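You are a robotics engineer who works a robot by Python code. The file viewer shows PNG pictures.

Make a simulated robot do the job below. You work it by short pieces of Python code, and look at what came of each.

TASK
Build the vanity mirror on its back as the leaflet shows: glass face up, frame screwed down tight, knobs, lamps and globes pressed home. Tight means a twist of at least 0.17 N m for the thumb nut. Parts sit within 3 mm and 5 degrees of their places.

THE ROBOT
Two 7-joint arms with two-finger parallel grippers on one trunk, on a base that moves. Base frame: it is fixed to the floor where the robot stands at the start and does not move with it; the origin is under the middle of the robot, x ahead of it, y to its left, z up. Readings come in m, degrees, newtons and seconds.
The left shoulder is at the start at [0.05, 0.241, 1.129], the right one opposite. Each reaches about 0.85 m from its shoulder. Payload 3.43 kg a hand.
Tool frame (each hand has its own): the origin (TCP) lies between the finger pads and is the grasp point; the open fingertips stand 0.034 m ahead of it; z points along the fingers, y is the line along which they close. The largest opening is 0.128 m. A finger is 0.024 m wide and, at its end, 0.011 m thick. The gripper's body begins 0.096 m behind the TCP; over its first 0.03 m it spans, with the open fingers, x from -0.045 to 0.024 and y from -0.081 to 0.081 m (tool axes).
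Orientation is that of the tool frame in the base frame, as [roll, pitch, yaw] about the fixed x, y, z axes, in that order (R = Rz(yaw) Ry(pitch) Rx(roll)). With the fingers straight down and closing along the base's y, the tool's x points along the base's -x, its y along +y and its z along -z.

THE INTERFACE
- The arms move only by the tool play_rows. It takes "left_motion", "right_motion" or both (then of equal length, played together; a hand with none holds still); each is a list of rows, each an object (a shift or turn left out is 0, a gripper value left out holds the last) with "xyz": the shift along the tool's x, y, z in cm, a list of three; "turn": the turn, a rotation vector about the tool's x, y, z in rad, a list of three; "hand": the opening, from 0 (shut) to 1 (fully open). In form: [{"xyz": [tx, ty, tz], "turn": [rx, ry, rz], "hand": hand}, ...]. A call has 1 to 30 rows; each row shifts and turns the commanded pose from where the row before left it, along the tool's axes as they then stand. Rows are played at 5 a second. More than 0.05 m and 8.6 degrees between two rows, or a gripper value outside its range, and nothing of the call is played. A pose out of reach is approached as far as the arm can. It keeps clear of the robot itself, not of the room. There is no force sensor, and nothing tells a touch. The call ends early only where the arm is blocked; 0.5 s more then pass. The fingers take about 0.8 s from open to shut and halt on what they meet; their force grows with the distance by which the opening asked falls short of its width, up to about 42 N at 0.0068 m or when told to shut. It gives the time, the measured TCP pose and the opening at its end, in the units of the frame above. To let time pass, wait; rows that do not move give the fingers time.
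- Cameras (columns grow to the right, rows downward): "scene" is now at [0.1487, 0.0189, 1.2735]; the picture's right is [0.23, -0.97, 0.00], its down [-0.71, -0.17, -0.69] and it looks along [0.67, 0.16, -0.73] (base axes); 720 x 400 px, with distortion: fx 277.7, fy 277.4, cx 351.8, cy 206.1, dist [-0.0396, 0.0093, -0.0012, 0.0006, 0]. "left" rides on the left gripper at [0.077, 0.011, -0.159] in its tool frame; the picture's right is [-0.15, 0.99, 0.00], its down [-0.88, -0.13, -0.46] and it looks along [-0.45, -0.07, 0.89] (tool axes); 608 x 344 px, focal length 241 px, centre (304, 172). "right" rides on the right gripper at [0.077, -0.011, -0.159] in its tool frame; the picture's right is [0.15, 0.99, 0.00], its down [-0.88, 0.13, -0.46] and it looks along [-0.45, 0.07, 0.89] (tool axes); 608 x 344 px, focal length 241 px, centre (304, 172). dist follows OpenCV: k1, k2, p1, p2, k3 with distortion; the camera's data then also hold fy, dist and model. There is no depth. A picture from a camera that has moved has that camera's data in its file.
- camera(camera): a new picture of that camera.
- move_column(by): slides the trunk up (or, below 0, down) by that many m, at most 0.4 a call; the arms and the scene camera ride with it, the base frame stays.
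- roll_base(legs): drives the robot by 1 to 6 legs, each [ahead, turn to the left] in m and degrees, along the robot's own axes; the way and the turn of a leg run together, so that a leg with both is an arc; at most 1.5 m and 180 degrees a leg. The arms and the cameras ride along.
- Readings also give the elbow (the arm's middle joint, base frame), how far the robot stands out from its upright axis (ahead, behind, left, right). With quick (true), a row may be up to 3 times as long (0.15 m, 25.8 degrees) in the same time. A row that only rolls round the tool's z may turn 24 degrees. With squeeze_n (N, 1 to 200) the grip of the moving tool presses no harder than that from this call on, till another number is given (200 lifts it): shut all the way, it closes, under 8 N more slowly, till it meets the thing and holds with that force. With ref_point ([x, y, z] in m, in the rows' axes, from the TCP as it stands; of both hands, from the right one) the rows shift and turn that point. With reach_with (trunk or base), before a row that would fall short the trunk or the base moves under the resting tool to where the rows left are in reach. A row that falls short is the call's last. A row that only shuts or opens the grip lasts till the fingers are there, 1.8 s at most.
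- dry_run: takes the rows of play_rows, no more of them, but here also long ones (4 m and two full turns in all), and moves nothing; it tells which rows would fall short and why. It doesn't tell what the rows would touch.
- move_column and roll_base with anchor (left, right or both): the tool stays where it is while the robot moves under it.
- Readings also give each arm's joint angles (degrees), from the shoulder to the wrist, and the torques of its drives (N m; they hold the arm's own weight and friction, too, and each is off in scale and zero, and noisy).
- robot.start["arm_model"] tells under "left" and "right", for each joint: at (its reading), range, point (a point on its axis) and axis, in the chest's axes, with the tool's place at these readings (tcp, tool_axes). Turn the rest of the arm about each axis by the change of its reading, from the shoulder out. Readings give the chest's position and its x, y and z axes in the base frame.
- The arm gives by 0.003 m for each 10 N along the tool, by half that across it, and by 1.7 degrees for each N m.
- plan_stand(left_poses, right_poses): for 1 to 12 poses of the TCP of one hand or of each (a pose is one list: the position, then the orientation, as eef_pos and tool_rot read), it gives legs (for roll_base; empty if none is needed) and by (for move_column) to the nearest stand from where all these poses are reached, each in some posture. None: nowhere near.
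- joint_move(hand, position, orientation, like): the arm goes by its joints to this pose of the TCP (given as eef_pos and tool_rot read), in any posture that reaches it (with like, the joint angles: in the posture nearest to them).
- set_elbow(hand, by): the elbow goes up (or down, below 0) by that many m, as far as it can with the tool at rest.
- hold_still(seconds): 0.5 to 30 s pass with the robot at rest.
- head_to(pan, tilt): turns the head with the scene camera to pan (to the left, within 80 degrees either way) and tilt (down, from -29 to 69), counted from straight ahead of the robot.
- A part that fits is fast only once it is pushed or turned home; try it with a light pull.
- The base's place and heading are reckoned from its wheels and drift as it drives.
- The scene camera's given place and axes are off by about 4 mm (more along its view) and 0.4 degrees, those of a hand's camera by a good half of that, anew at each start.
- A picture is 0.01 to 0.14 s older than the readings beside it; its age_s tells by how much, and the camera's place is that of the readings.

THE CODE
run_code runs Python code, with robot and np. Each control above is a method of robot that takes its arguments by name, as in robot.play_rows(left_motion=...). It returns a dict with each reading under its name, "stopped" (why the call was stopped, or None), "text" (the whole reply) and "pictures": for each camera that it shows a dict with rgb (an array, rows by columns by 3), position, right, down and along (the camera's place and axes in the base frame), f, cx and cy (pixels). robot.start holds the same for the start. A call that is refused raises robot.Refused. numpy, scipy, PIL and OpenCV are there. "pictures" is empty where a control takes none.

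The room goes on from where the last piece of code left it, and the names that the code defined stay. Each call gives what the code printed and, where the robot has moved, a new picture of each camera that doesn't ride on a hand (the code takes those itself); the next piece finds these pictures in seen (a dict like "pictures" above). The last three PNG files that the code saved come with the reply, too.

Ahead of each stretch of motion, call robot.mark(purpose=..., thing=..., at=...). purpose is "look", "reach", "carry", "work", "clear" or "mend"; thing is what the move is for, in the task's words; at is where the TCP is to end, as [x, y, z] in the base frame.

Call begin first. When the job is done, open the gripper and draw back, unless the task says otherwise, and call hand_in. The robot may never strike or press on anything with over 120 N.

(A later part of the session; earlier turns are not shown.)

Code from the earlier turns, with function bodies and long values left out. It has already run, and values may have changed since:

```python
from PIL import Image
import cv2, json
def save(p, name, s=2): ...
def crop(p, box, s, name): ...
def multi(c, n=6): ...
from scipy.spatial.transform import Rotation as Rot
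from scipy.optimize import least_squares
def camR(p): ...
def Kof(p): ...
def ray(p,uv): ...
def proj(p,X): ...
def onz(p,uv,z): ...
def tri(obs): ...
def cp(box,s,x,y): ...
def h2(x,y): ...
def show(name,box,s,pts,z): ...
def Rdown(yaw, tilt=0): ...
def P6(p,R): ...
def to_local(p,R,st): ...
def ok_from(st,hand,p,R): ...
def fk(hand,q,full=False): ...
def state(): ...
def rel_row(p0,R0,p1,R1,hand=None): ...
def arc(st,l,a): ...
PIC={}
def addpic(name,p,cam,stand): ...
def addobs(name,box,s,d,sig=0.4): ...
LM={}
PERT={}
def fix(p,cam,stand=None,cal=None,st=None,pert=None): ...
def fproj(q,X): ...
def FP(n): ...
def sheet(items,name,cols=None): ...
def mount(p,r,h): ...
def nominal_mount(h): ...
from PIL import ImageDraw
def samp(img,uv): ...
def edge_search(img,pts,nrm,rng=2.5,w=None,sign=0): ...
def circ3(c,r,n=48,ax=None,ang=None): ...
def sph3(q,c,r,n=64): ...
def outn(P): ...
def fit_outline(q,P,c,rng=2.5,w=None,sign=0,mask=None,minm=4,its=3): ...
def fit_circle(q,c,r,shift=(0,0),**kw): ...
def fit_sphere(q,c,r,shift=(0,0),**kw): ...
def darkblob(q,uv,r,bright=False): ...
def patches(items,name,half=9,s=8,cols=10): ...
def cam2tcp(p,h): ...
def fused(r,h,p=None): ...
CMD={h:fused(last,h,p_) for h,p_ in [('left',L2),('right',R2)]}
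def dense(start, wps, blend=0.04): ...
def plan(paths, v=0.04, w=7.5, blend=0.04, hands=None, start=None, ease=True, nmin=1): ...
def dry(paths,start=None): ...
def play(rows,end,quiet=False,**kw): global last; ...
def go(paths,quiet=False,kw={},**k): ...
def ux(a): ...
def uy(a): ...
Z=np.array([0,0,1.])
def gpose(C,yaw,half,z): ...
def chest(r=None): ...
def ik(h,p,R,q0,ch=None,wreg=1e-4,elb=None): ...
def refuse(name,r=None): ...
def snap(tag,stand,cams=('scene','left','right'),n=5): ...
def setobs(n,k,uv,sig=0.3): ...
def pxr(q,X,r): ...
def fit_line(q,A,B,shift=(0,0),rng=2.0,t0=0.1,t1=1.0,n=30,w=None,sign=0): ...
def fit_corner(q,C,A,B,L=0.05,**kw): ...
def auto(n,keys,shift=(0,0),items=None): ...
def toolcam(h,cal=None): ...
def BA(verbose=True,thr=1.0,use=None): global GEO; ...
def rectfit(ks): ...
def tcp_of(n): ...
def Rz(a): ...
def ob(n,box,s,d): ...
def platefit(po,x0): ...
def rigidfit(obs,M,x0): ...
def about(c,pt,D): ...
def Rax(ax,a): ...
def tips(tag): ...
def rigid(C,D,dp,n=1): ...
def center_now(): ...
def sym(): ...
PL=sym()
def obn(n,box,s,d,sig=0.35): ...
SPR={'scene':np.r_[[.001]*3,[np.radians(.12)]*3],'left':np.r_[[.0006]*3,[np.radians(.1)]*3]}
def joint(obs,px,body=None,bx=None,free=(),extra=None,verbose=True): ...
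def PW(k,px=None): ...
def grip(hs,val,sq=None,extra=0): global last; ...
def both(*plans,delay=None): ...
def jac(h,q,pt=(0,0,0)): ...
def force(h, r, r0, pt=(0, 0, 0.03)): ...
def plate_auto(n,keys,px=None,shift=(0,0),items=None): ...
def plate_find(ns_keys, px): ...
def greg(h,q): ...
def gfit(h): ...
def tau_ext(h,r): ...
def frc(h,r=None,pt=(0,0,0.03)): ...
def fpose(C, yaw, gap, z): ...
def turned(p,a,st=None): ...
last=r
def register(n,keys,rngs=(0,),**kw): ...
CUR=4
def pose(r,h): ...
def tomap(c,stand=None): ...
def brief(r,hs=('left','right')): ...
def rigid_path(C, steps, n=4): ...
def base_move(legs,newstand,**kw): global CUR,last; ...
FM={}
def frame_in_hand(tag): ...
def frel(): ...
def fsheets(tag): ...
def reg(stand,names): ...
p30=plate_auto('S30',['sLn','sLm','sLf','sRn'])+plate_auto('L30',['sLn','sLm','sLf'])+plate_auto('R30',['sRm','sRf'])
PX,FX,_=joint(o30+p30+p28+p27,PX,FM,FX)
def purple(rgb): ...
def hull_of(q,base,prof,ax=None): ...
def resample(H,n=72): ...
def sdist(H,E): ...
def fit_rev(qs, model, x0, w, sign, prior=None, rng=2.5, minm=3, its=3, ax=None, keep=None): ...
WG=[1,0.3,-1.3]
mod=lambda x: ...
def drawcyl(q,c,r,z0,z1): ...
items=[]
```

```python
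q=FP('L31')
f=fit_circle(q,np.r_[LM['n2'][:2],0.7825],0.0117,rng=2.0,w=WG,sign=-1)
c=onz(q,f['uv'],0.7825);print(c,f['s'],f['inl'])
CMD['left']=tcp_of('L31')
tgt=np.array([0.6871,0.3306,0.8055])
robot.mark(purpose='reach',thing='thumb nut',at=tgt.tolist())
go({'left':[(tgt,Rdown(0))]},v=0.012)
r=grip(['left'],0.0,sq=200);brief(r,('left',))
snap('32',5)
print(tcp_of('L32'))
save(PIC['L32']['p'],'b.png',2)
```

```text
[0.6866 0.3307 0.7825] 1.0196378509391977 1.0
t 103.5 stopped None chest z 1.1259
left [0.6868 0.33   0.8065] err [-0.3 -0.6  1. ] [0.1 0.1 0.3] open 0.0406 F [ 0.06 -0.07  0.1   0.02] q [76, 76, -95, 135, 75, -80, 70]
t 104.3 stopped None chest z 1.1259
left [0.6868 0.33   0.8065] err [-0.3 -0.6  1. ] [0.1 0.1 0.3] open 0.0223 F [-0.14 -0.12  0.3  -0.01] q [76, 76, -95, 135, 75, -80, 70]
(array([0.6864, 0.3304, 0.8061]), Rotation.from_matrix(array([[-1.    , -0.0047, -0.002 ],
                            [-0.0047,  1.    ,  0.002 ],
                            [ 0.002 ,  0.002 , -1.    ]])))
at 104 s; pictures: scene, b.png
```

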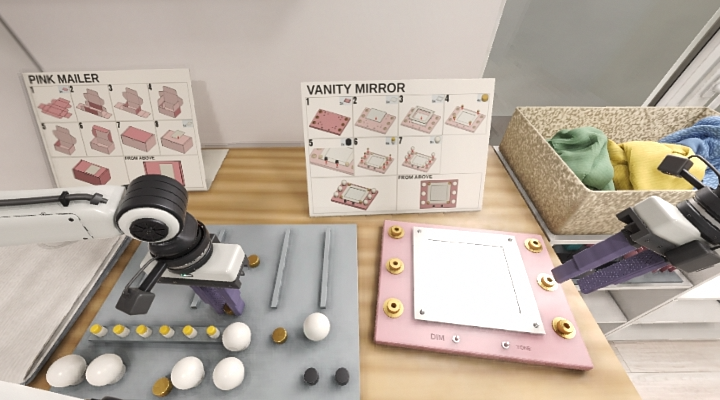

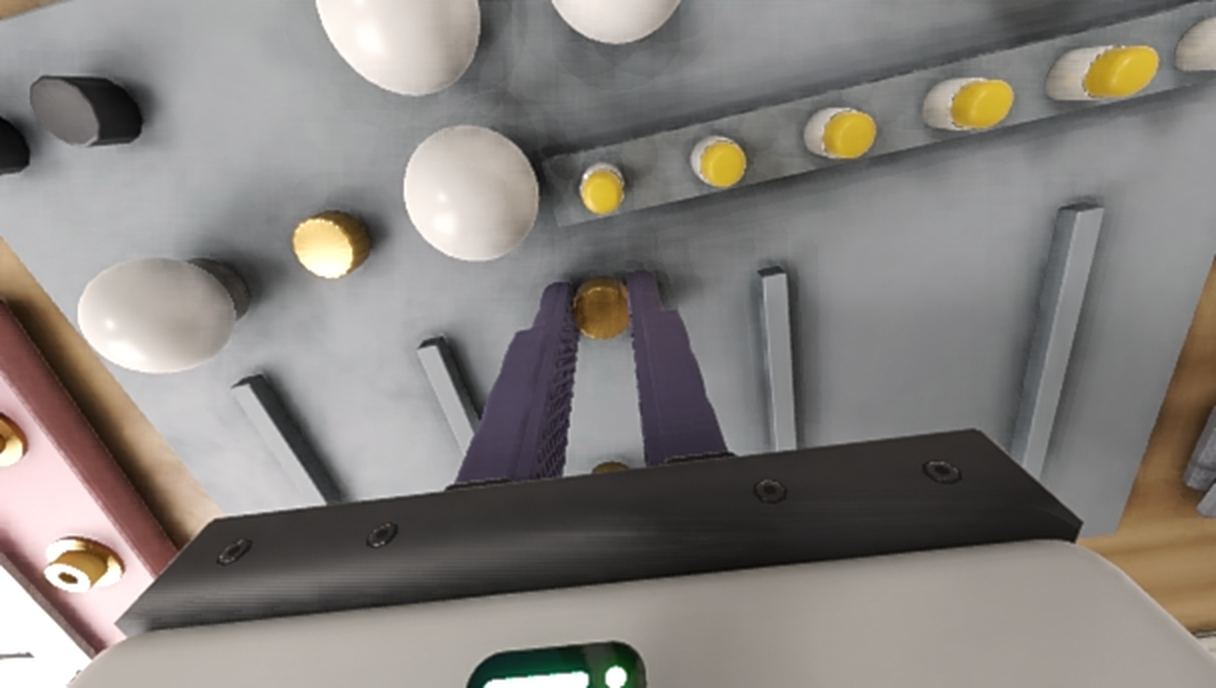

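```python
def inhand(n,zt,r,w=None,sign=-1,xy=(0,0),show=None,rng=2.5):
    # top circle of a held part in tool frame
    h=PIC[n]['cam'];t=dict(toolcam(h));t['rgb']=PIC[n]['p']['rgb']
    for k in ('f','cx','cy'):
        t.setdefault(k,FP(n)[k])
    x=np.array(xy,float);mk=purple(t['rgb'])
    for it in range(3):
        P=resample(fproj(t,circ3(np.r_[x,zt],r)));N=outn(P)
        d,m=edge_search(t['rgb'],P,N,rng if it==0 else 1.6,WG if w is None else w,sign);E=P+N*d[:,None];ok=m>3
        for o in (-1,0,2,3):
            u=np.round(E+N*o).astype(int);ok&=~mk[u[:,1],u[:,0]]
        E=E[ok];X=onz(t,E,zt)
        s=least_squares(lambda v:np.linalg.norm(X[:,:2]-v,axis=1)-r,x,loss='cauchy',f_scale=3e-4,x_scale=1e-3);x=s.x
    it=(t,n,fproj(t,np.r_[x,zt])[0],[(fproj(t,circ3(np.r_[x,zt],r)),'lime'),(E,'red')])
    if show is not None: show.append(it)
    return x,len(E)
print(toolcam('left'))
it=[];print(inhand('L32',0.0236,0.0119,show=it))
patches(it,'a.png',half=24,s=12)
q0=np.array(last['left_joint angles'])
for yaw in (0,30,60,66):
    print(yaw,ik('left',PW('tLn')+[0,0,0.05],Rdown(yaw),q0))
```

```text
{'f': 240.6, 'cx': 304.0, 'cy': 172.0, 'position': array([ 0.0767,  0.0138, -0.1585]), 'right': array([-0.1476,  0.989 , -0.0033]), 'down': array([-0.8803, -0.1329, -0.4554]), 'along': array([-0.4508, -0.0643,  0.8903])}
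(array([-0.0006, -0.0001]), 38)
0 (array([ 82.0142,   5.9757, -89.8752,  97.3419,  82.0363, -90.3019, 100.9089]), np.float64(1.0574030608375181e-05))
30 (array([ 80.9662,   5.9658, -88.8166,  97.3404,  81.1221, -91.3649, 130.7474]), np.float64(1.1634579452693089e-05))
60 (array([ 79.6464,   5.9262, -87.4836,  97.3408,  79.965 , -92.7004, 160.5217]), np.float64(1.3639461871496963e-05))
66 (array([ 79.337 ,   5.9124, -87.1712,  97.3411,  79.6927, -93.0129, 166.4651]), np.float64(1.4115092115287006e-05))
at 104 s; pictures: a.png
```

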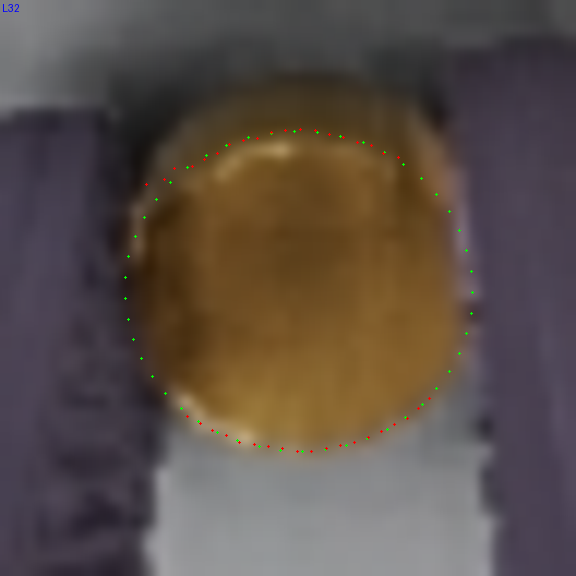

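```python
T=PW('tLn');print(T)
NOFF=np.array([-0.0005,0,0])
p0=CMD['left'][0]
def over(T,z,yaw,off):
    R=Rdown(yaw);p=np.r_[T[:2],z]-R.apply(np.r_[off[:2],0]);return (p,R)
end=over(T,0.863,64,NOFF)
robot.mark(purpose='carry',thing='thumb nut',at=over(T,0.835,64,NOFF)[0].tolist())
path=[(np.r_[p0[:2],0.880],Rdown(0)),(np.r_[T[0],T[1]+0.02,0.885],Rdown(60)),end]
go({'left':path},v=[0.03,0.045,0.02],blend=0.03)
snap('33',5)
save(PIC['L33']['p'],'b.png',2);save(PIC['R33']['p'],'c.png',2)
```

```text
[ 0.6974 -0.0139  0.7956]
t 107.4 stopped None chest z 1.1291
left [ 0.6999 -0.0145  0.8622] err [ 2.7 -0.2 -0.8] [-0.1  0.3  0.3] open 0.0223 F [ 0.   -0.54 -0.22  0.02] q [84, 6, -89, 98, 84, -91, 165]
at 107 s; pictures: scene, b.png, c.png
```

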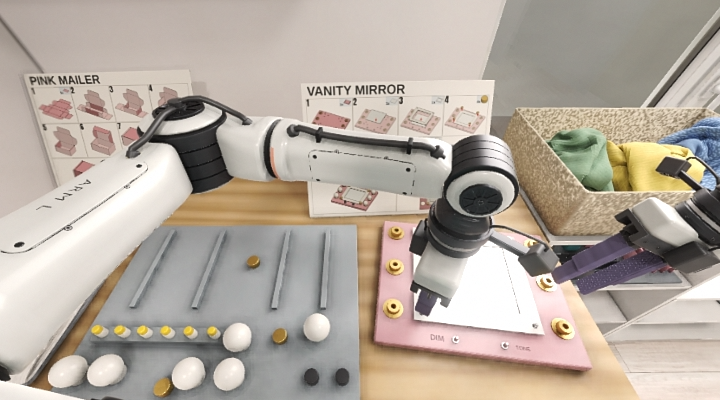

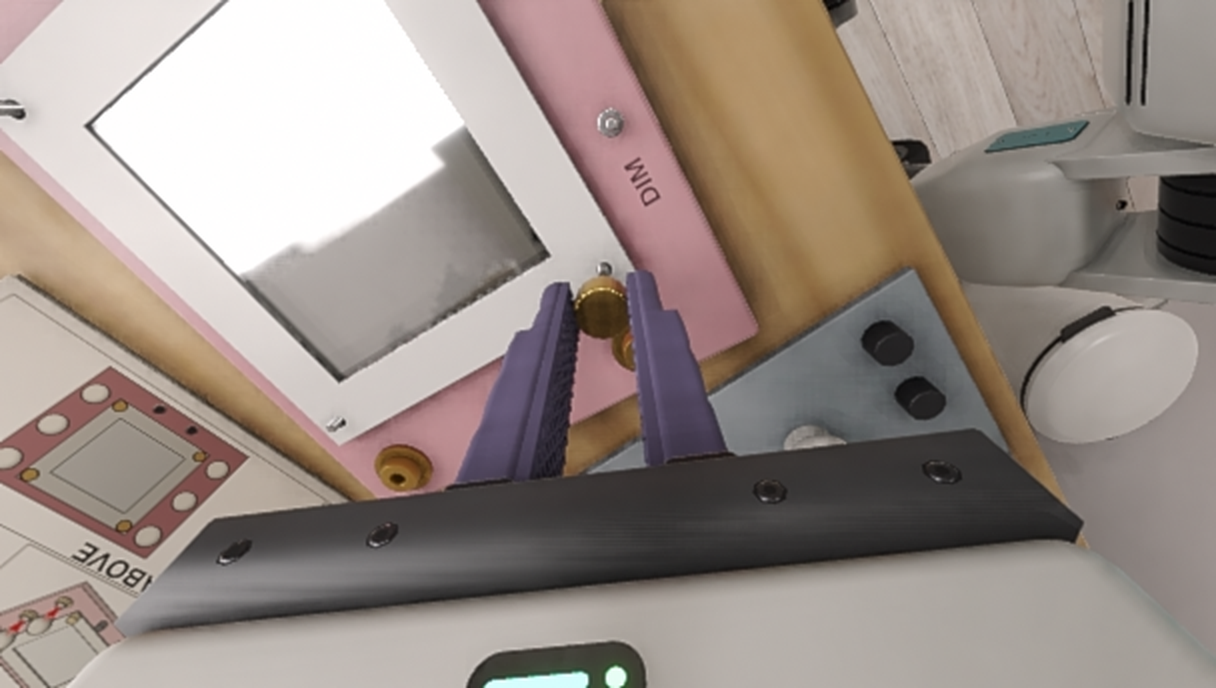

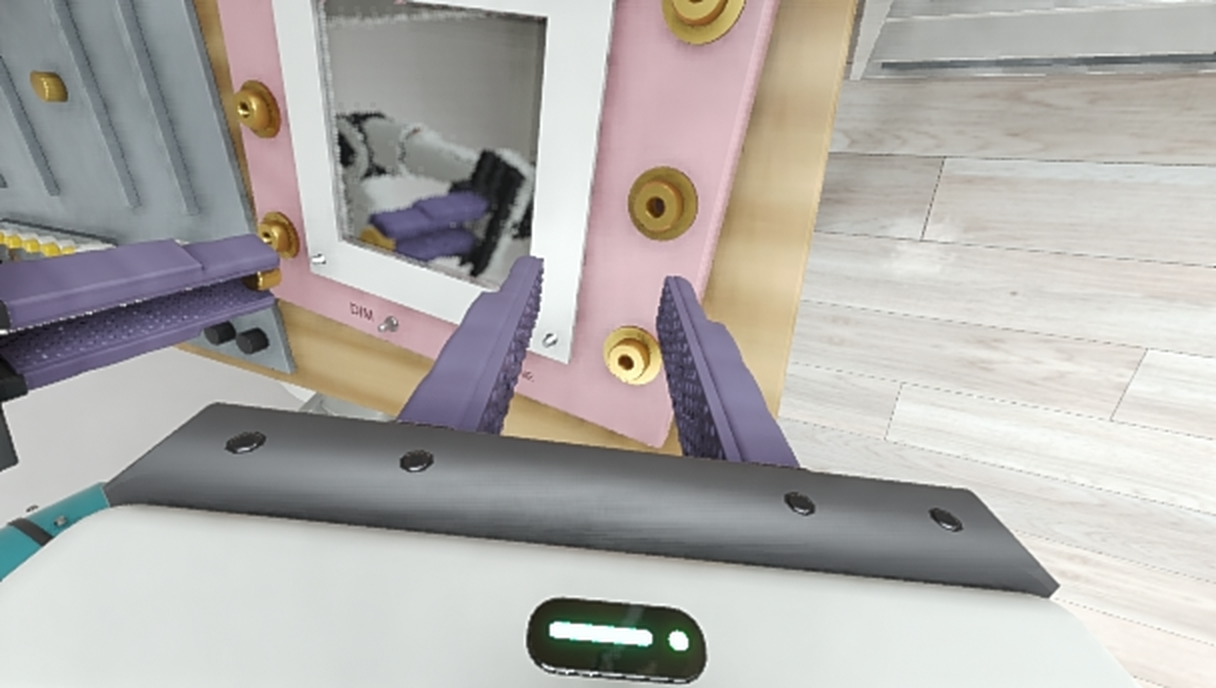

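```python
print(PL.keys()); print(FM if 'FM' in globals() else None); print(FX); print(p30[:4])
q=FP('L33');items=[]
for k in ['tLn','tLf','tRf','kL','wL','sLm']:
    W=PW(k);uv=fproj(q,W)[0];mk=[(uv,'red')]
    if k[0]=='t': mk+=drawcyl(q,W,0.0025,0.7879,W[2])
    if k[0]=='s': mk+=[(fproj(q,circ3(W,0.00475)),'lime'),(fproj(q,circ3(W,0.011)),'lime')]
    items.append((q,k,uv,mk))
patches(items,'a.png',half=14,s=14,cols=3)
```

```text
dict_keys(['sLn', 'sLm', 'sLf', 'tLn', 'pLn', 'tLf', 'pLf', 'pFL', 'pBL', 'sRn', 'sRm', 'sRf', 'tRn', 'pRn', 'tRf', 'pRf', 'pFR', 'pBR', 'kL', 'kR', 'wL', 'wR', 'bLf', 'bRn'])
{'hLn': array([-0.091 ,  0.0959,  0.    ]), 'fLn': array([-0.1038,  0.1087,  0.    ]), 'iLn': array([-0.072 ,  0.0767,  0.    ]), 'hLf': array([0.091 , 0.0959, 0.    ]), 'fLf': array([0.1038, 0.1087, 0.    ]), 'iLf': array([0.072 , 0.0767, 0.    ]), 'hRn': array([-0.091 , -0.0959,  0.    ]), 'fRn': array([-0.1038, -0.1087,  0.    ]), 'iRn': array([-0.072 , -0.0767,  0.    ]), 'hRf': array([ 0.091 , -0.0959,  0.    ]), 'fRf': array([ 0.1038, -0.1087,  0.    ]), 'iRf': array([ 0.072 , -0.0767,  0.    ])}
[ 0.782  -0.115   0.7879  0.0586  0.3163 -3.7348]
[('S30', 'sLn', array([392.8653, 306.6079]), 0.25), ('S30', 'sLm', array([394.8217, 263.5218]), 0.25), ('S30', 'sLf', array([396.2982, 229.7755]), 0.25), ('S30', 'sRn', array([565.2148, 325.9381]), 0.25)]
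at 107 s; pictures: a.png
```

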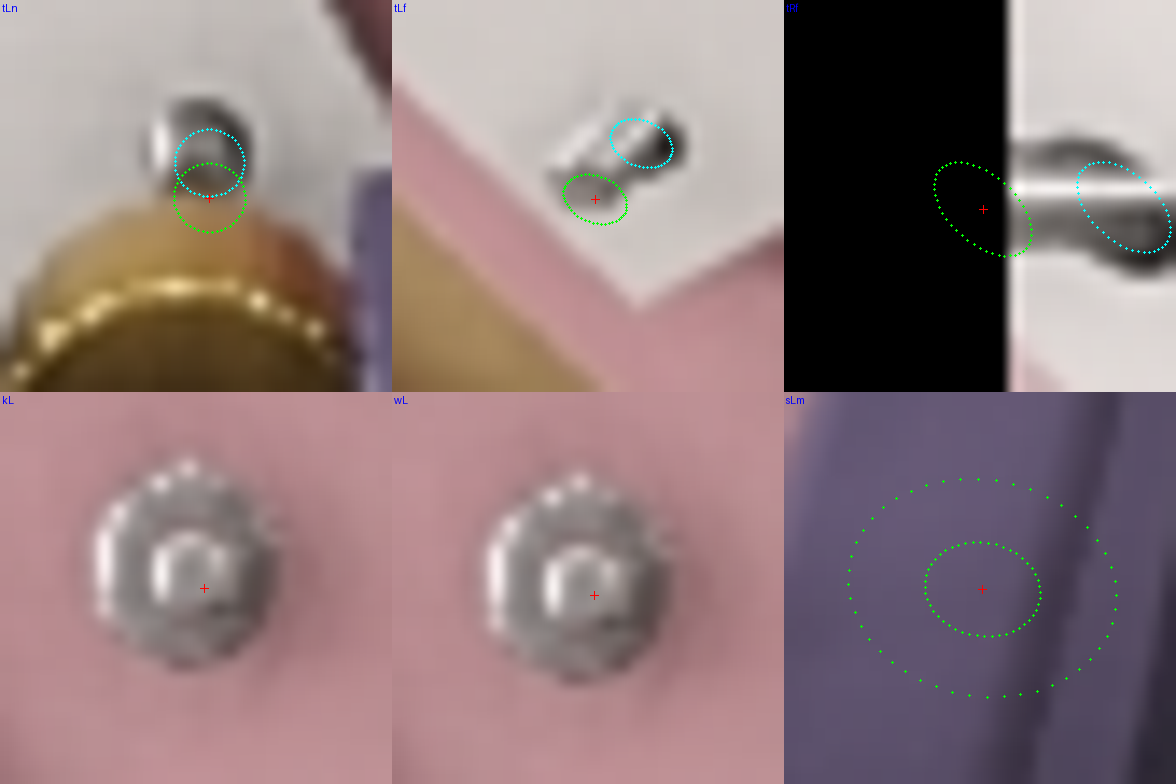

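```python
from matplotlib.path import Path as _P
```

```text
Traceback (most recent call last):
  File "code88", line 1, in <module>
    from matplotlib.path import Path as _P
ModuleNotFoundError: No module named 'matplotlib'
at 107 s; pictures: none, as the robot has not moved
```

```python
SK=['sLn','sLm','sLf','sRn','sRm','sRf']
FILLED={}   # key -> list of (r,z) profile of what now stands there (occluder)
def bodymask(h):
    m=np.zeros((344,608),np.uint8)
    poly=np.array([(0,344),(30,332),(54,308),(103,254),(200,238),(222,226),(370,212),(492,208),(548,258),(608,300),(608,344)])
    if h=='right': poly=np.c_[607-poly[:,0],poly[:,1]];poly[:,1]-=12;poly[[0,-1],1]=344;poly[-2]=(0,290)
    cv2.fillPoly(m,[poly.astype(np.int32)],1);return m>0
def occl(n,q,held=None):
    P=PIC[n];m=purple(q['rgb'])
    m=cv2.morphologyEx(m.astype(np.uint8),cv2.MORPH_OPEN,np.ones((3,3),np.uint8));m=cv2.morphologyEx(m,cv2.MORPH_CLOSE,np.ones((7,7),np.uint8))>0
    if P['cam']!='scene':
        m|=bodymask(P['cam'])
        if held:
            H=hull_of(toolcam(P['cam']),np.zeros(3),held);mm=np.zeros(m.shape,np.uint8);cv2.fillPoly(mm,[np.round(H).astype(np.int32)],1);m|=mm>0
    mm=m.astype(np.uint8)
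    for k,prof in FILLED.items():
        W=PW(k)
        if (W-q['position'])@q['along']>0.05: cv2.fillPoly(mm,[np.round(hull_of(q,np.r_[W[:2],0],prof)).astype(np.int32)],1)
    return cv2.dilate(mm,np.ones((5,5),np.uint8))>0
def plate_model(q):
    # list of (group, X, tangent, outward dir(3d), weights, sign)
    G=[];c0=q['position'];a=np.linspace(0,2*np.pi,40,endpoint=False);U=np.c_[np.cos(a),np.sin(a),0*a];Tn=np.c_[-np.sin(a),np.cos(a),0*a]
    def ring(g,W,r,zt,zb,w,sg,excl=None):
        X=np.r_[W[:2],zt]+r*U;X[((c0-X)*U).sum(1)>0,2]=zb;ok=np.ones(len(X),bool)
        if excl is not None:
            H=hull_of(q,np.r_[W[:2],0],excl).astype(np.float32);ok=np.array([cv2.pointPolygonTest(H,(float(u),float(v)),True)<-1.5 for u,v in fproj(q,X)])
        G.append((g,X[ok],Tn[ok],U[ok],w,sg))
    for k in SK:
        W=PW(k)
        if (W-c0)@q['along']<0.06: continue
        ring('fl',W,0.018,W[2]-0.0106,W[2]-0.0126,[-.2,-.5,1.2],1,excl=[(0.011,W[2]),(0.011,W[2]-0.0106)])
        if k not in FILLED: ring('ho',W,0.00475,W[2],W[2],[.5,.5,0],1)
    for k in ('L','R'):
        W=PW('w'+k)
        if 'k'+k not in FILLED and (W-c0)@q['along']>0.06: ring('wa',W,0.0063,W[2],W[2]-0.002,[1,-1,0],1,excl=[(0.003,W[2]+0.009),(0.003,W[2])])
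    Rf=Rz(FX[5]-PX0[2]+PX[2]);cf=PW(np.r_[Rz(-PX0[2]).apply(FX[:3]-[PX0[0],PX0[1],PX0[3]])])
    for A,B in (('Ln','Lf'),('Lf','Rf'),('Rf','Rn'),('Rn','Ln')):
        a_,b_=Rf.apply(FM['f'+A])+cf,Rf.apply(FM['f'+B])+cf;t=(b_-a_)/np.linalg.norm(b_-a_);o=np.cross(Z,t);o*=np.sign(o@(a_-cf))
        if (c0-a_)@o>0: continue
        X=a_+np.linspace(.04,.96,30)[:,None]*(b_-a_);X=X[(X-c0)@q['along']>0.06]
        G.append(('fr',X,np.tile(t,(len(X),1)),np.tile(o,(len(X),1)),[-.5,1,0],-1))
    return G
PX0=np.array(PX).copy()
def track(n,held=None,rng=3.0,show=None,spr=2.0,model=None,verbose=True):
    P=PIC[n];PERT.pop(n,None);x=np.zeros(6);gs=['fl','ho','wa','fr','ot'];b=np.zeros(len(gs));cam=lambda x:fix(P['p'],P['cam'],P['stand'],pert=x)
    for it in range(3):
        q=cam(x);mk=occl(n,q,held);D=[]
        for g,X,T,O,w,sg in (model or plate_model)(q):
            if not len(X): continue
            uv=fproj(q,X);t=fproj(q,X+T*1e-4)-uv;N=np.c_[t[:,1],-t[:,0]];N/=np.linalg.norm(N,axis=1)[:,None];N*=np.sign(((fproj(q,X+O*1e-4)-uv)*N).sum(1))[:,None]
            u=np.round(uv).astype(int);ok=(u[:,0]>4)&(u[:,1]>4)&(u[:,0]<mk.shape[1]-5)&(u[:,1]<mk.shape[0]-5)
            ok[ok]=~mk[u[ok,1],u[ok,0]]
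            if not ok.any(): continue
            X,uv,N=X[ok],uv[ok]+N[ok]*b[gs.index(g)],N[ok];d,m=edge_search(q['rgb'],uv,N,rng if it==0 else 1.5,w,sg);ok=m>3
            D.append((np.full(ok.sum(),gs.index(g)),X[ok],(uv+N*d[:,None])[ok],N[ok]))
        gi,X,E,N=[np.concatenate([d[i] for d in D]) for i in range(4)]
        def f(v):
            e=((E-fproj(cam(v[:6]),X))*N).sum(1)-v[6:][gi];return np.r_[e/0.6,v[:6]/(SPR[P['cam']]*spr)*1.5,v[6:]/0.25]
        s=least_squares(f,np.r_[x,b],x_scale=np.r_[[1e-3]*6,[1]*len(gs)],loss='cauchy',f_scale=1.0 if it else 2.0);x,b=s.x[:6],s.x[6:]
    PERT[n]=x;e=s.fun[:len(gi)]*0.6
    if verbose: print(n,'pert mm',(x[:3]*1e3).round(1),'deg',np.degrees(x[3:]).round(2),'n',np.bincount(gi,minlength=4).tolist(),'med',np.median(np.abs(e)).round(2),'bias',b.round(2))
    if show:
        im=Image.fromarray(q['rgb']).resize((q['rgb'].shape[1]*2,q['rgb'].shape[0]*2),Image.BICUBIC);d=ImageDraw.Draw(im)
        for (u,v),ee in zip(E,e): d.ellipse([2*u,2*v,2*u+2,2*v+2],fill='lime' if abs(ee)<0.6 else 'red')
        im.save(show)
NUTH=[(0.0135,0.022),(0.0135,0.041)]
track('L33',NUTH,show='b.png');print(tcp_of('L33')[0],(tcp_of('L33')[1]*CMD['left'][1].inv()).as_rotvec(degrees=True),CMD['left'][0])
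track('R33',show='c.png')
q=FP('L33');items=[]
for k in ['tLn','tLf','kL']:
    W=PW(k);uv=fproj(q,W)[0];mk=[(uv,'red')]+drawcyl(q,W,0.003,0.7879 if k[0]=='t' else 0.782,W[2])
    items.append((q,k,uv,mk))
patches(items,'a.png',half=14,s=14,cols=3)
```

```text
L33 pert mm [1.3 0.7 0.7] deg [ 0.02 -0.07 -0.02] n [25, 0, 40, 50] med 0.11 bias [-0.08 -0.   -0.55 -0.05  0.  ]
[ 0.6989 -0.0129  0.8616] [-0.0915  0.2031  0.2309] [ 0.6972 -0.0143  0.863 ]
R33 pert mm [-0.7  0.3 -0.7] deg [-0.03  0.22 -0.04] n [136, 125, 28, 45] med 0.16 bias [-0.17 -0.03 -0.65  0.29  0.  ]
at 107 s; pictures: b.png, c.png, a.png
```

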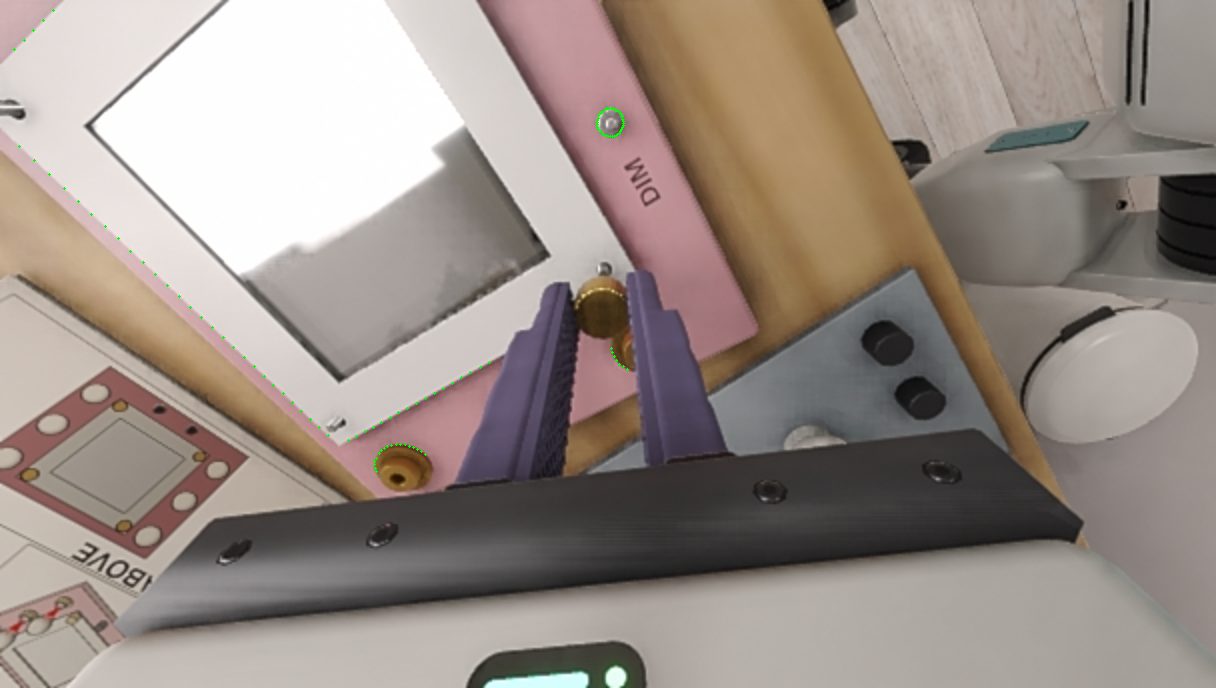

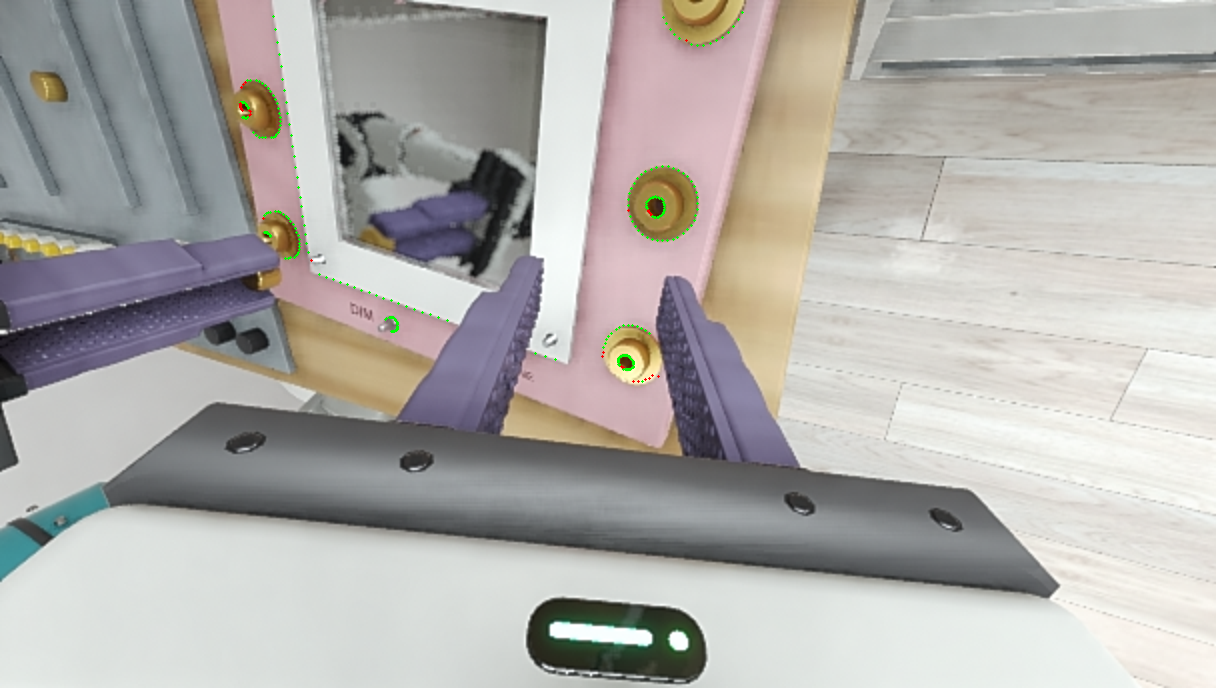

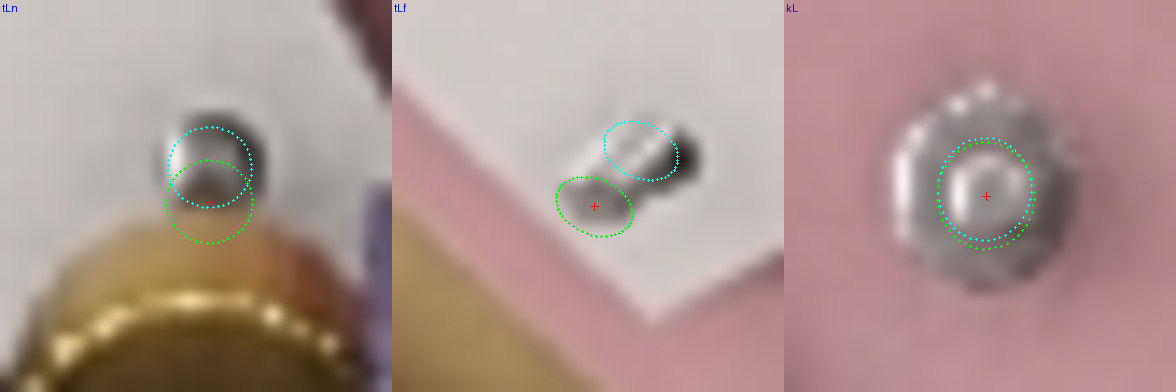

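```python
CMD['left']=tcp_of('L33')
print('F0',frc('left'))
go({'left':[over(T,0.842,64,NOFF),over(T,0.8338,64,NOFF)]},v=[0.012,0.004],blend=0.003)
snap('34',5);track('L34',NUTH);track('R34');print(tcp_of('L34')[0],(tcp_of('L34')[1]*CMD['left'][1].inv()).as_rotvec(degrees=True),CMD['left'][0])
print(inhand('L34',0.0236,0.0119))
sheet([(PIC['L34']['p'],(260,115,340,185),7),(PIC['R34']['p'],(120,95,200,165),7)],'a.png')
print(last['left_joint torques'],tau_ext('left',last))
```

```text
F0 (array([ 0.  , -0.54, -0.22,  0.02]), 1.9)
t 108.7 stopped None chest z 1.1291
left [ 0.6973 -0.0156  0.8353] err [ 0.1 -1.3  1.5] [-0.   0.2  0.3] open 0.0223 F [ 0.13 -0.38 -1.5  -0.06] q [81, 6, -91, 97, 81, -89, 165]
L34 pert mm [0.9 0.5 1.1] deg [-0.03 -0.18  0.07] n [14, 0, 40, 41] med 0.08 bias [ 0.   -0.   -0.67  0.01  0.  ]
R34 pert mm [-0.9  0.5 -0.5] deg [ 0.02  0.24 -0.04] n [121, 115, 28, 41] med 0.17 bias [-0.15 -0.02 -0.54  0.26  0.  ]
[ 0.6972 -0.0143  0.8344] [-0.0739  0.0768  0.0879] [ 0.6972 -0.0143  0.8338]
(array([-0.0005,  0.0005]), 23)
[11.35, -0.81, 6.16, 0.5, -0.08, 0.1, -0.09] [-0.3246  0.1766 -0.3792 -0.2248 -0.0267  0.1114 -0.07  ]
at 109 s; pictures: scene, a.png
```

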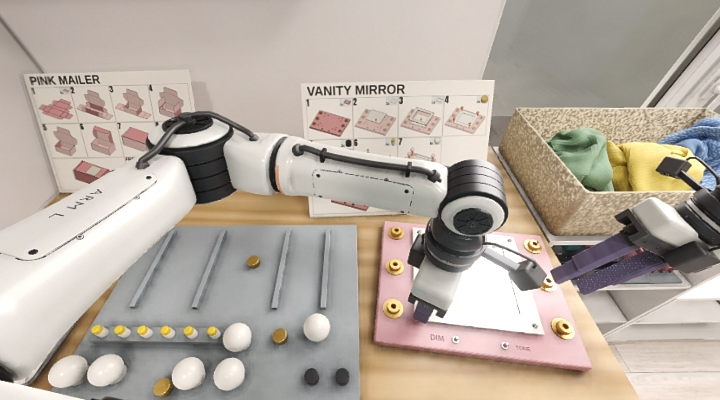

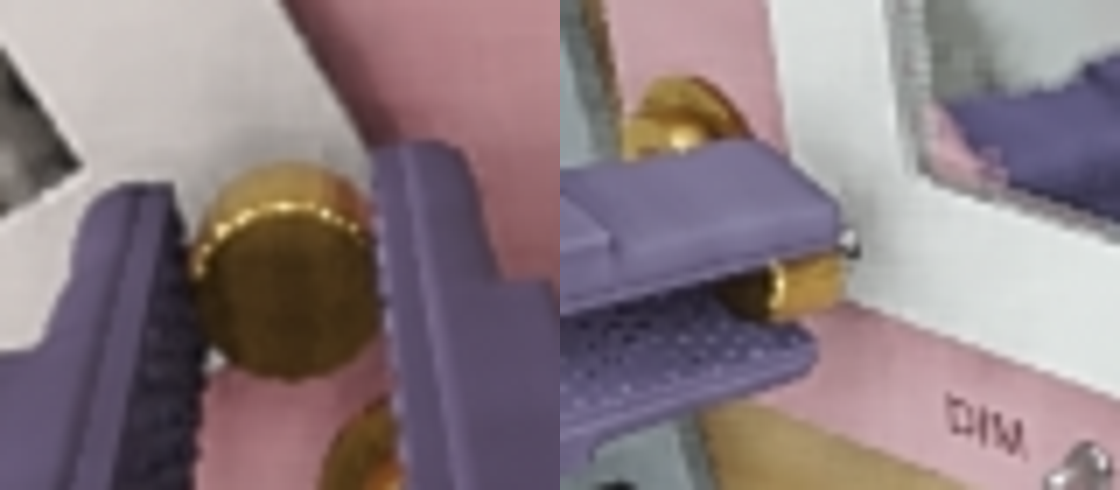

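```python
robot.mark(purpose='work',thing='thumb nut',at=[float(T[0]),float(T[1]),0.828])
go({'left':[over(T,0.8318,64,NOFF)]},v=0.004)
print(last['left_joint torques'],tau_ext('left',last))
snap('35',5,cams=('left',));track('L35',NUTH);print(tcp_of('L35')[0],(tcp_of('L35')[1]*CMD['left'][1].inv()).as_rotvec(degrees=True),CMD['left'][0])
print(inhand('L35',0.0236,0.0119))
print({k:v for k,v in last.items() if 'allow' in k})
```

```text
t 109.2 stopped None chest z 1.1291
left [ 0.6969 -0.015   0.8331] err [-0.3 -0.7  1.3] [-0.   0.2  0.3] open 0.0223 F [-0.01 -0.44 -0.39 -0.01] q [81, 6, -92, 97, 81, -89, 165]
[11.79, -1.42, 6.38, 0.73, -0.07, 0.1, -0.03] [ 0.124  -0.4065 -0.1526 -0.0255 -0.0204  0.1116 -0.01  ]
L35 pert mm [0.4 0.3 1. ] deg [-0.02 -0.1   0.07] n [14, 0, 40, 41] med 0.08 bias [ 0.02  0.   -0.65  0.    0.  ]
[ 0.6973 -0.0142  0.8321] [-0.0803  0.1801  0.127 ] [ 0.6972 -0.0143  0.8318]
(array([-0.0004,  0.0006]), 27)
{"left joints allow a turn about the tool's z of": [330.0, -10.0]}
at 109 s; pictures: scene
```

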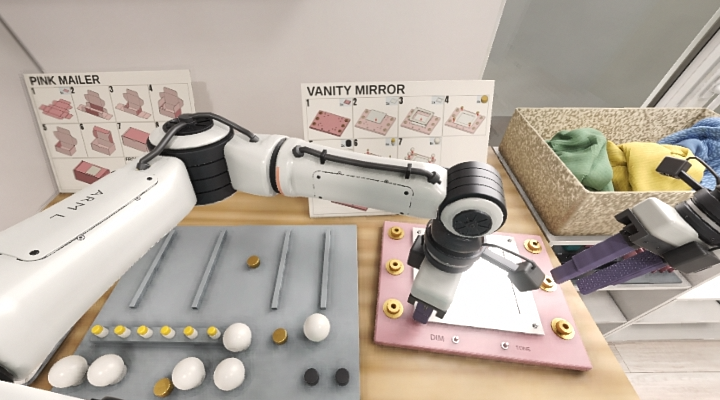

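```python
go({'left':[over(T,0.8293,64,NOFF)]},v=0.004)
print(last['left_joint torques'],tau_ext('left',last))
snap('36',5,cams=('left','right'));track('L36',NUTH);print(tcp_of('L36')[0],(tcp_of('L36')[1]*CMD['left'][1].inv()).as_rotvec(degrees=True),CMD['left'][0])
print(inhand('L36',0.0236,0.0119))
track('R36');q=FP('R36');p=tcp_of('L36')[0]
patches([(q,'R36',fproj(q,T)[0],drawcyl(q,T,0.012,p[2]-0.0396,p[2]-0.0236)+[(fproj(q,circ3(np.r_[T[:2],0.7879],0.012)),'red')])],'a.png',half=24,s=16)
```

```text
t 109.7 stopped None chest z 1.1291
left [ 0.6966 -0.0149  0.8308] err [-0.6 -0.6  1.5] [-0.1  0.3  0.3] open 0.0223 F [ 0.05 -0.42 -0.39  0.02] q [81, 6, -92, 97, 81, -88, 165]
[11.65, -1.35, 6.46, 0.75, -0.09, 0.09, 0.0] [-0.006  -0.3179 -0.0714 -0.0265 -0.0408  0.0984  0.02  ]
L36 pert mm [0.9 0.6 1.1] deg [-0.01 -0.12  0.04] n [14, 0, 40, 40] med 0.07 bias [ 0.01 -0.   -0.61 -0.    0.  ]
[ 0.6972 -0.0143  0.8301] [-0.0871  0.1852  0.1098] [ 0.6972 -0.0143  0.8293]
(array([-0.0002,  0.0006]), 26)
R36 pert mm [-0.8  0.2 -0.6] deg [-0.02  0.21 -0.03] n [121, 115, 28, 39] med 0.17 bias [-0.14 -0.02 -0.57  0.26  0.  ]
at 110 s; pictures: scene, a.png
```

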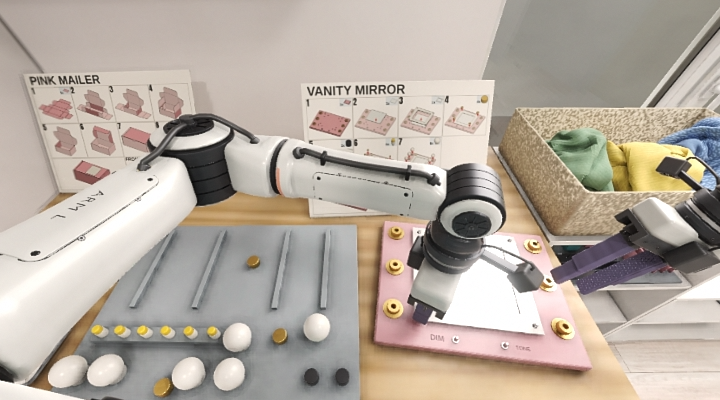

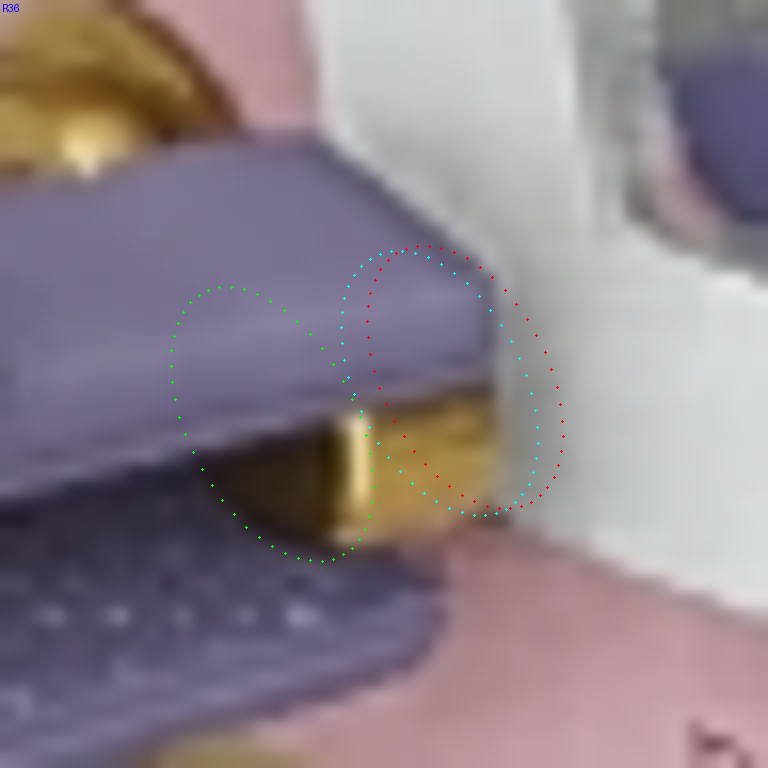

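```python
go({'left':[over(T,0.8265,64,NOFF)]},v=0.004)
print(last['left_joint torques'],tau_ext('left',last))
snap('37',5,cams=('left','right'));track('L37',NUTH);print(tcp_of('L37')[0],(tcp_of('L37')[1]*CMD['left'][1].inv()).as_rotvec(degrees=True),CMD['left'][0])
print(inhand('L37',0.0236,0.0119))
track('R37');q=FP('R37');p=tcp_of('L37')[0]
patches([(q,'R37',fproj(q,T)[0],drawcyl(q,T,0.012,p[2]-0.0396,p[2]-0.0236)+[(fproj(q,circ3(np.r_[T[:2],0.7879],0.012)),'red')])],'a.png',half=24,s=16)
```

```text
t 110.1 stopped None chest z 1.1292
left [ 0.6984 -0.0149  0.8299] err [ 1.2 -0.6  3.4] [-0.1  0.3  0.3] open 0.0223 F [-0.01 -0.39 -3.35 -0.02] q [80, 6, -92, 97, 80, -88, 165]
[10.52, -0.95, 5.57, 1.0, -0.1, 0.09, -0.03] [-1.1366  0.0999 -0.9569  0.203  -0.0484  0.0987 -0.01  ]
L37 pert mm [ 1.  -0.1  1.3] deg [ 0.04 -0.13  0.03] n [14, 0, 40, 40] med 0.09 bias [ 0.02  0.   -0.7  -0.02  0.  ]
[ 0.6974 -0.0147  0.8281] [-0.1636  0.1725  0.1145] [ 0.6972 -0.0143  0.8265]
(array([-0.0004,  0.0007]), 29)
R37 pert mm [-0.8  0.3 -0.7] deg [-0.01  0.23 -0.03] n [121, 115, 28, 39] med 0.18 bias [-0.13 -0.03 -0.56  0.25  0.  ]
at 110 s; pictures: scene, a.png
```

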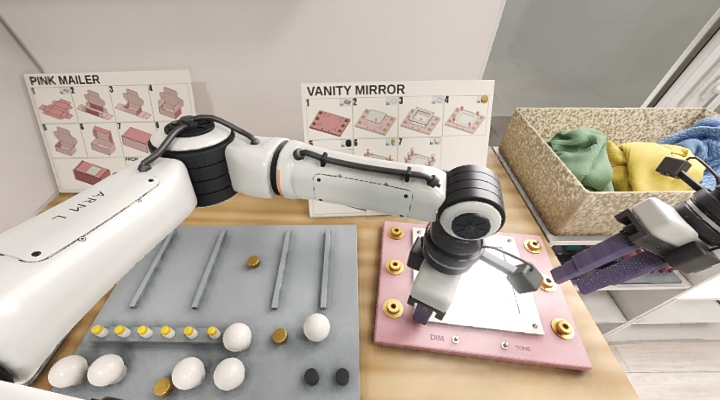

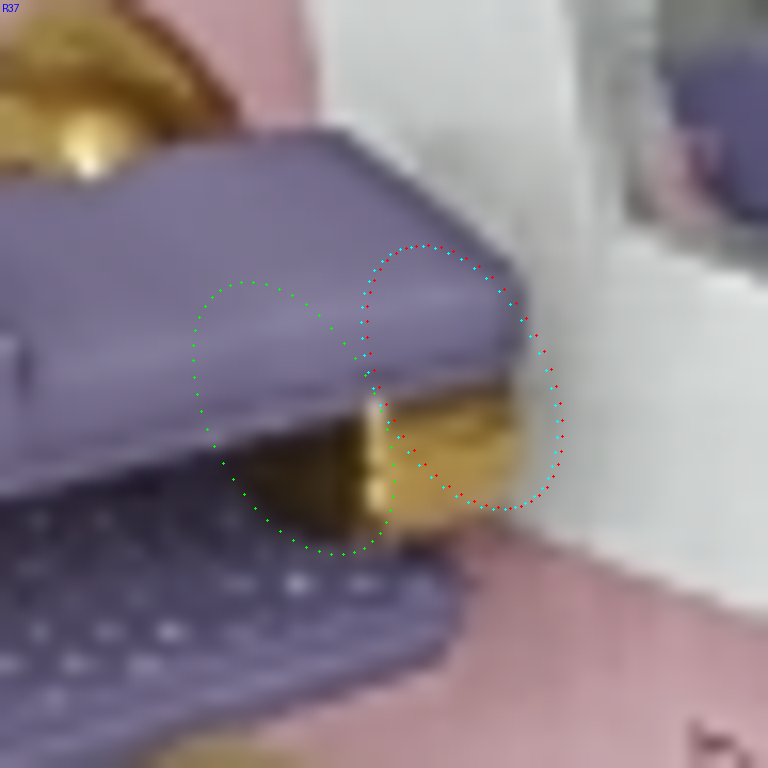

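```python
def roll_rows(h,deg,dz=0,step=23.9,hand=None,start=None):
    p,R=start or CMD[h];n=int(np.ceil(abs(deg)/step));rows=[]
    for i in range(n):
        d={'xyz':[0,0,float(dz/n*100)],'turn':[0,0,float(np.radians(deg/n))]}
        if hand is not None: d['hand']=float(hand)
        rows.append(d)
    return rows,(p+R.apply([0,0,dz]),R*Rot.from_rotvec([0,0,np.radians(deg)]))
def roll(h,deg,dz=0,step=23.9,quiet=False,**kw):
    rows,end=roll_rows(h,deg,dz,step);r=play({h:rows},{h:end},quiet,**kw)
    print('tau7',r[h+'_joint torques'][6],'ext',tau_ext(h,r)[6].round(3));return r
r=roll('left',95,0.0003,squeeze_n=20)
snap('38',5,cams=('left','right'));track('L38',NUTH);print(tcp_of('L38')[0],(tcp_of('L38')[1]*CMD['left'][1].inv()).as_rotvec(degrees=True),CMD['left'][0])
print(inhand('L38',0.0236,0.0119))
sheet([(PIC['L38']['p'],(260,115,340,185),7),(PIC['R38']['p'],(120,95,200,165),7)],'a.png')
```

```text
t 111.4 stopped None chest z 1.1301
left [ 0.6963 -0.0135  0.8279] err [-0.9  0.8  1.7] [ 0.1 -0.1 -0.2] open 0.0226 F [ 0.12 -2.69 -3.03 -0.06] q [84, 6, -96, 97, 83, -84, 70]
tau7 -0.08 ext -0.06
L38 pert mm [-0.1 -0.4  0.1] deg [-0.05  0.08  0.04] n [70, 80, 60, 0] med 0.15 bias [-0.   -0.01 -0.71  0.    0.  ]
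[ 0.6966 -0.0136  0.8275] [ 0.0479 -0.1932 -0.2867] [ 0.6972 -0.0143  0.8262]
(array([-0.0021, -0.0003]), 62)
at 111 s; pictures: scene, a.png
```

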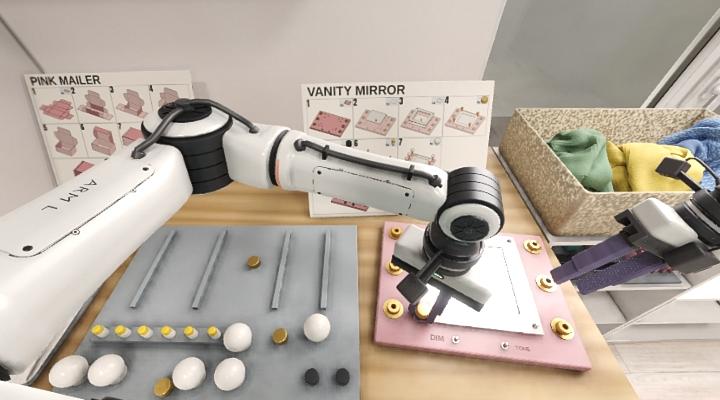

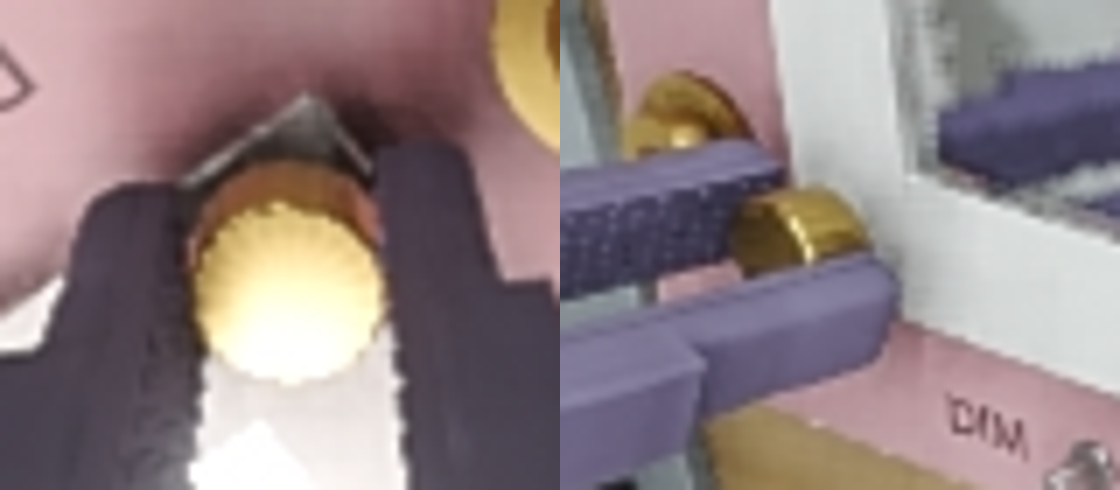

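```python
YAW={'left':64-95}
def screw_rows(h,T,deg,z1,off,step=23.9,hand=None):
    p0,R0=CMD[h];n=int(np.ceil(abs(deg)/step));rows=[];z0=p0[2];y0=YAW[h]
    e0=p0-over(T,z0,y0,off)[0]
    for i in range(1,n+1):
        u=i/n;p1,_=over(T,z0+(z1-z0)*u,y0-deg*u,off);p1=p1+e0*max(0,1-i/2);R1=R0*Rot.from_rotvec([0,0,np.radians(deg/n)])
        d=rel_row(p0,R0,p1,R1,hand);d['turn']=[0,0,float(np.radians(deg/n))];rows.append(d);p0,R0=p1,R1
    return rows,(p0,R0)
def screw(h,T,deg,z1,off,step=23.9,**kw):
    rows,end=screw_rows(h,T,deg,z1,off,step);r=play({h:rows},{h:end},False,**kw);YAW[h]-=deg
    print('tau7',r[h+'_joint torques'][6],'ext',tau_ext(h,r)[6].round(3));return r
NOFF=np.array([-0.0005,0.0003,0])
def look(tag,h,held,other=False):
    c=h[0].upper();snap(tag,CUR,cams=(h,) if not other else ('left','right'));track(c+tag,held,verbose=False);p,R=tcp_of(c+tag)
    print('vis',p,'err',((p-CMD[h][0])*1e3).round(1),(R*CMD[h][1].inv()).as_rotvec(degrees=True).round(2));return p,R
r=screw('left',T,118,0.8255,NOFF)
look('39','left',NUTH,True)
sheet([(PIC['L39']['p'],(260,115,340,185),7),(PIC['R39']['p'],(120,95,200,165),7)],'a.png')
```

```text
t 112.8 stopped None chest z 1.1277
left [ 0.6983 -0.0132  0.8282] err [0.6 0.1 2.7] [-0.1 -0.1 -0.1] open 0.0226 F [-1.14 -0.48 -3.09 -0.09] q [87, 6, -99, 97, 86, -81, -48]
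tau7 -0.09 ext -0.07
vis [ 0.6983 -0.0132  0.8276] err [0.6 0.2 2.1] [-0.1  -0.05 -0.05]
at 113 s; pictures: scene, a.png
```

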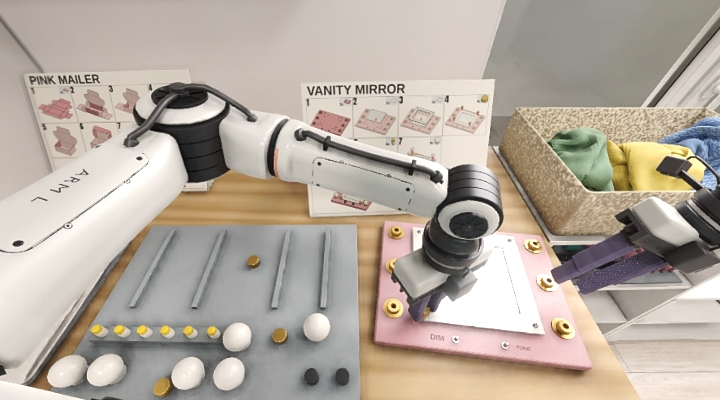

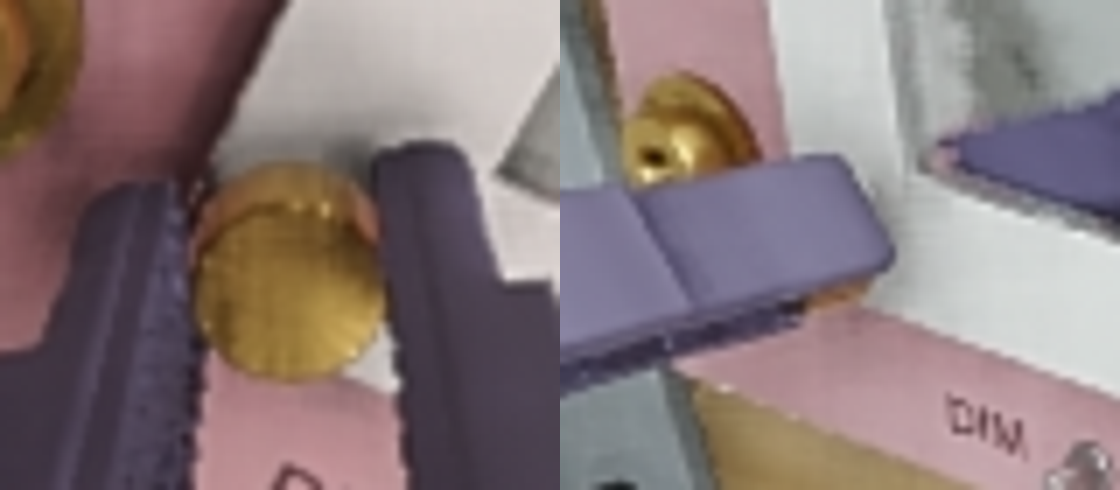

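```python
r=screw('left',T,115,0.8252,NOFF)
look('40','left',NUTH,True)
sheet([(PIC['L40']['p'],(260,115,340,185),7),(PIC['R40']['p'],(120,95,200,165),7)],'a.png')
print({k:v for k,v in last.items() if 'allow' in k})
```

```text
t 114.3 stopped None chest z 1.1301
left [ 0.6979 -0.0152  0.8273] err [ 0.2 -0.9  2.1] [ 0.  -0.1 -0.1] open 0.0226 F [-2.06  1.41 -1.98  0.02] q [89, 5, -101, 97, 87, -80, -162]
tau7 0.0 ext 0.02
vis [ 0.6977 -0.0145  0.8276] err [-0.  -0.2  2.4] [-0.07 -0.23  0.11]
{"left joints allow a turn about the tool's z of": [10.0, -340.0]}
at 114 s; pictures: scene, a.png
```

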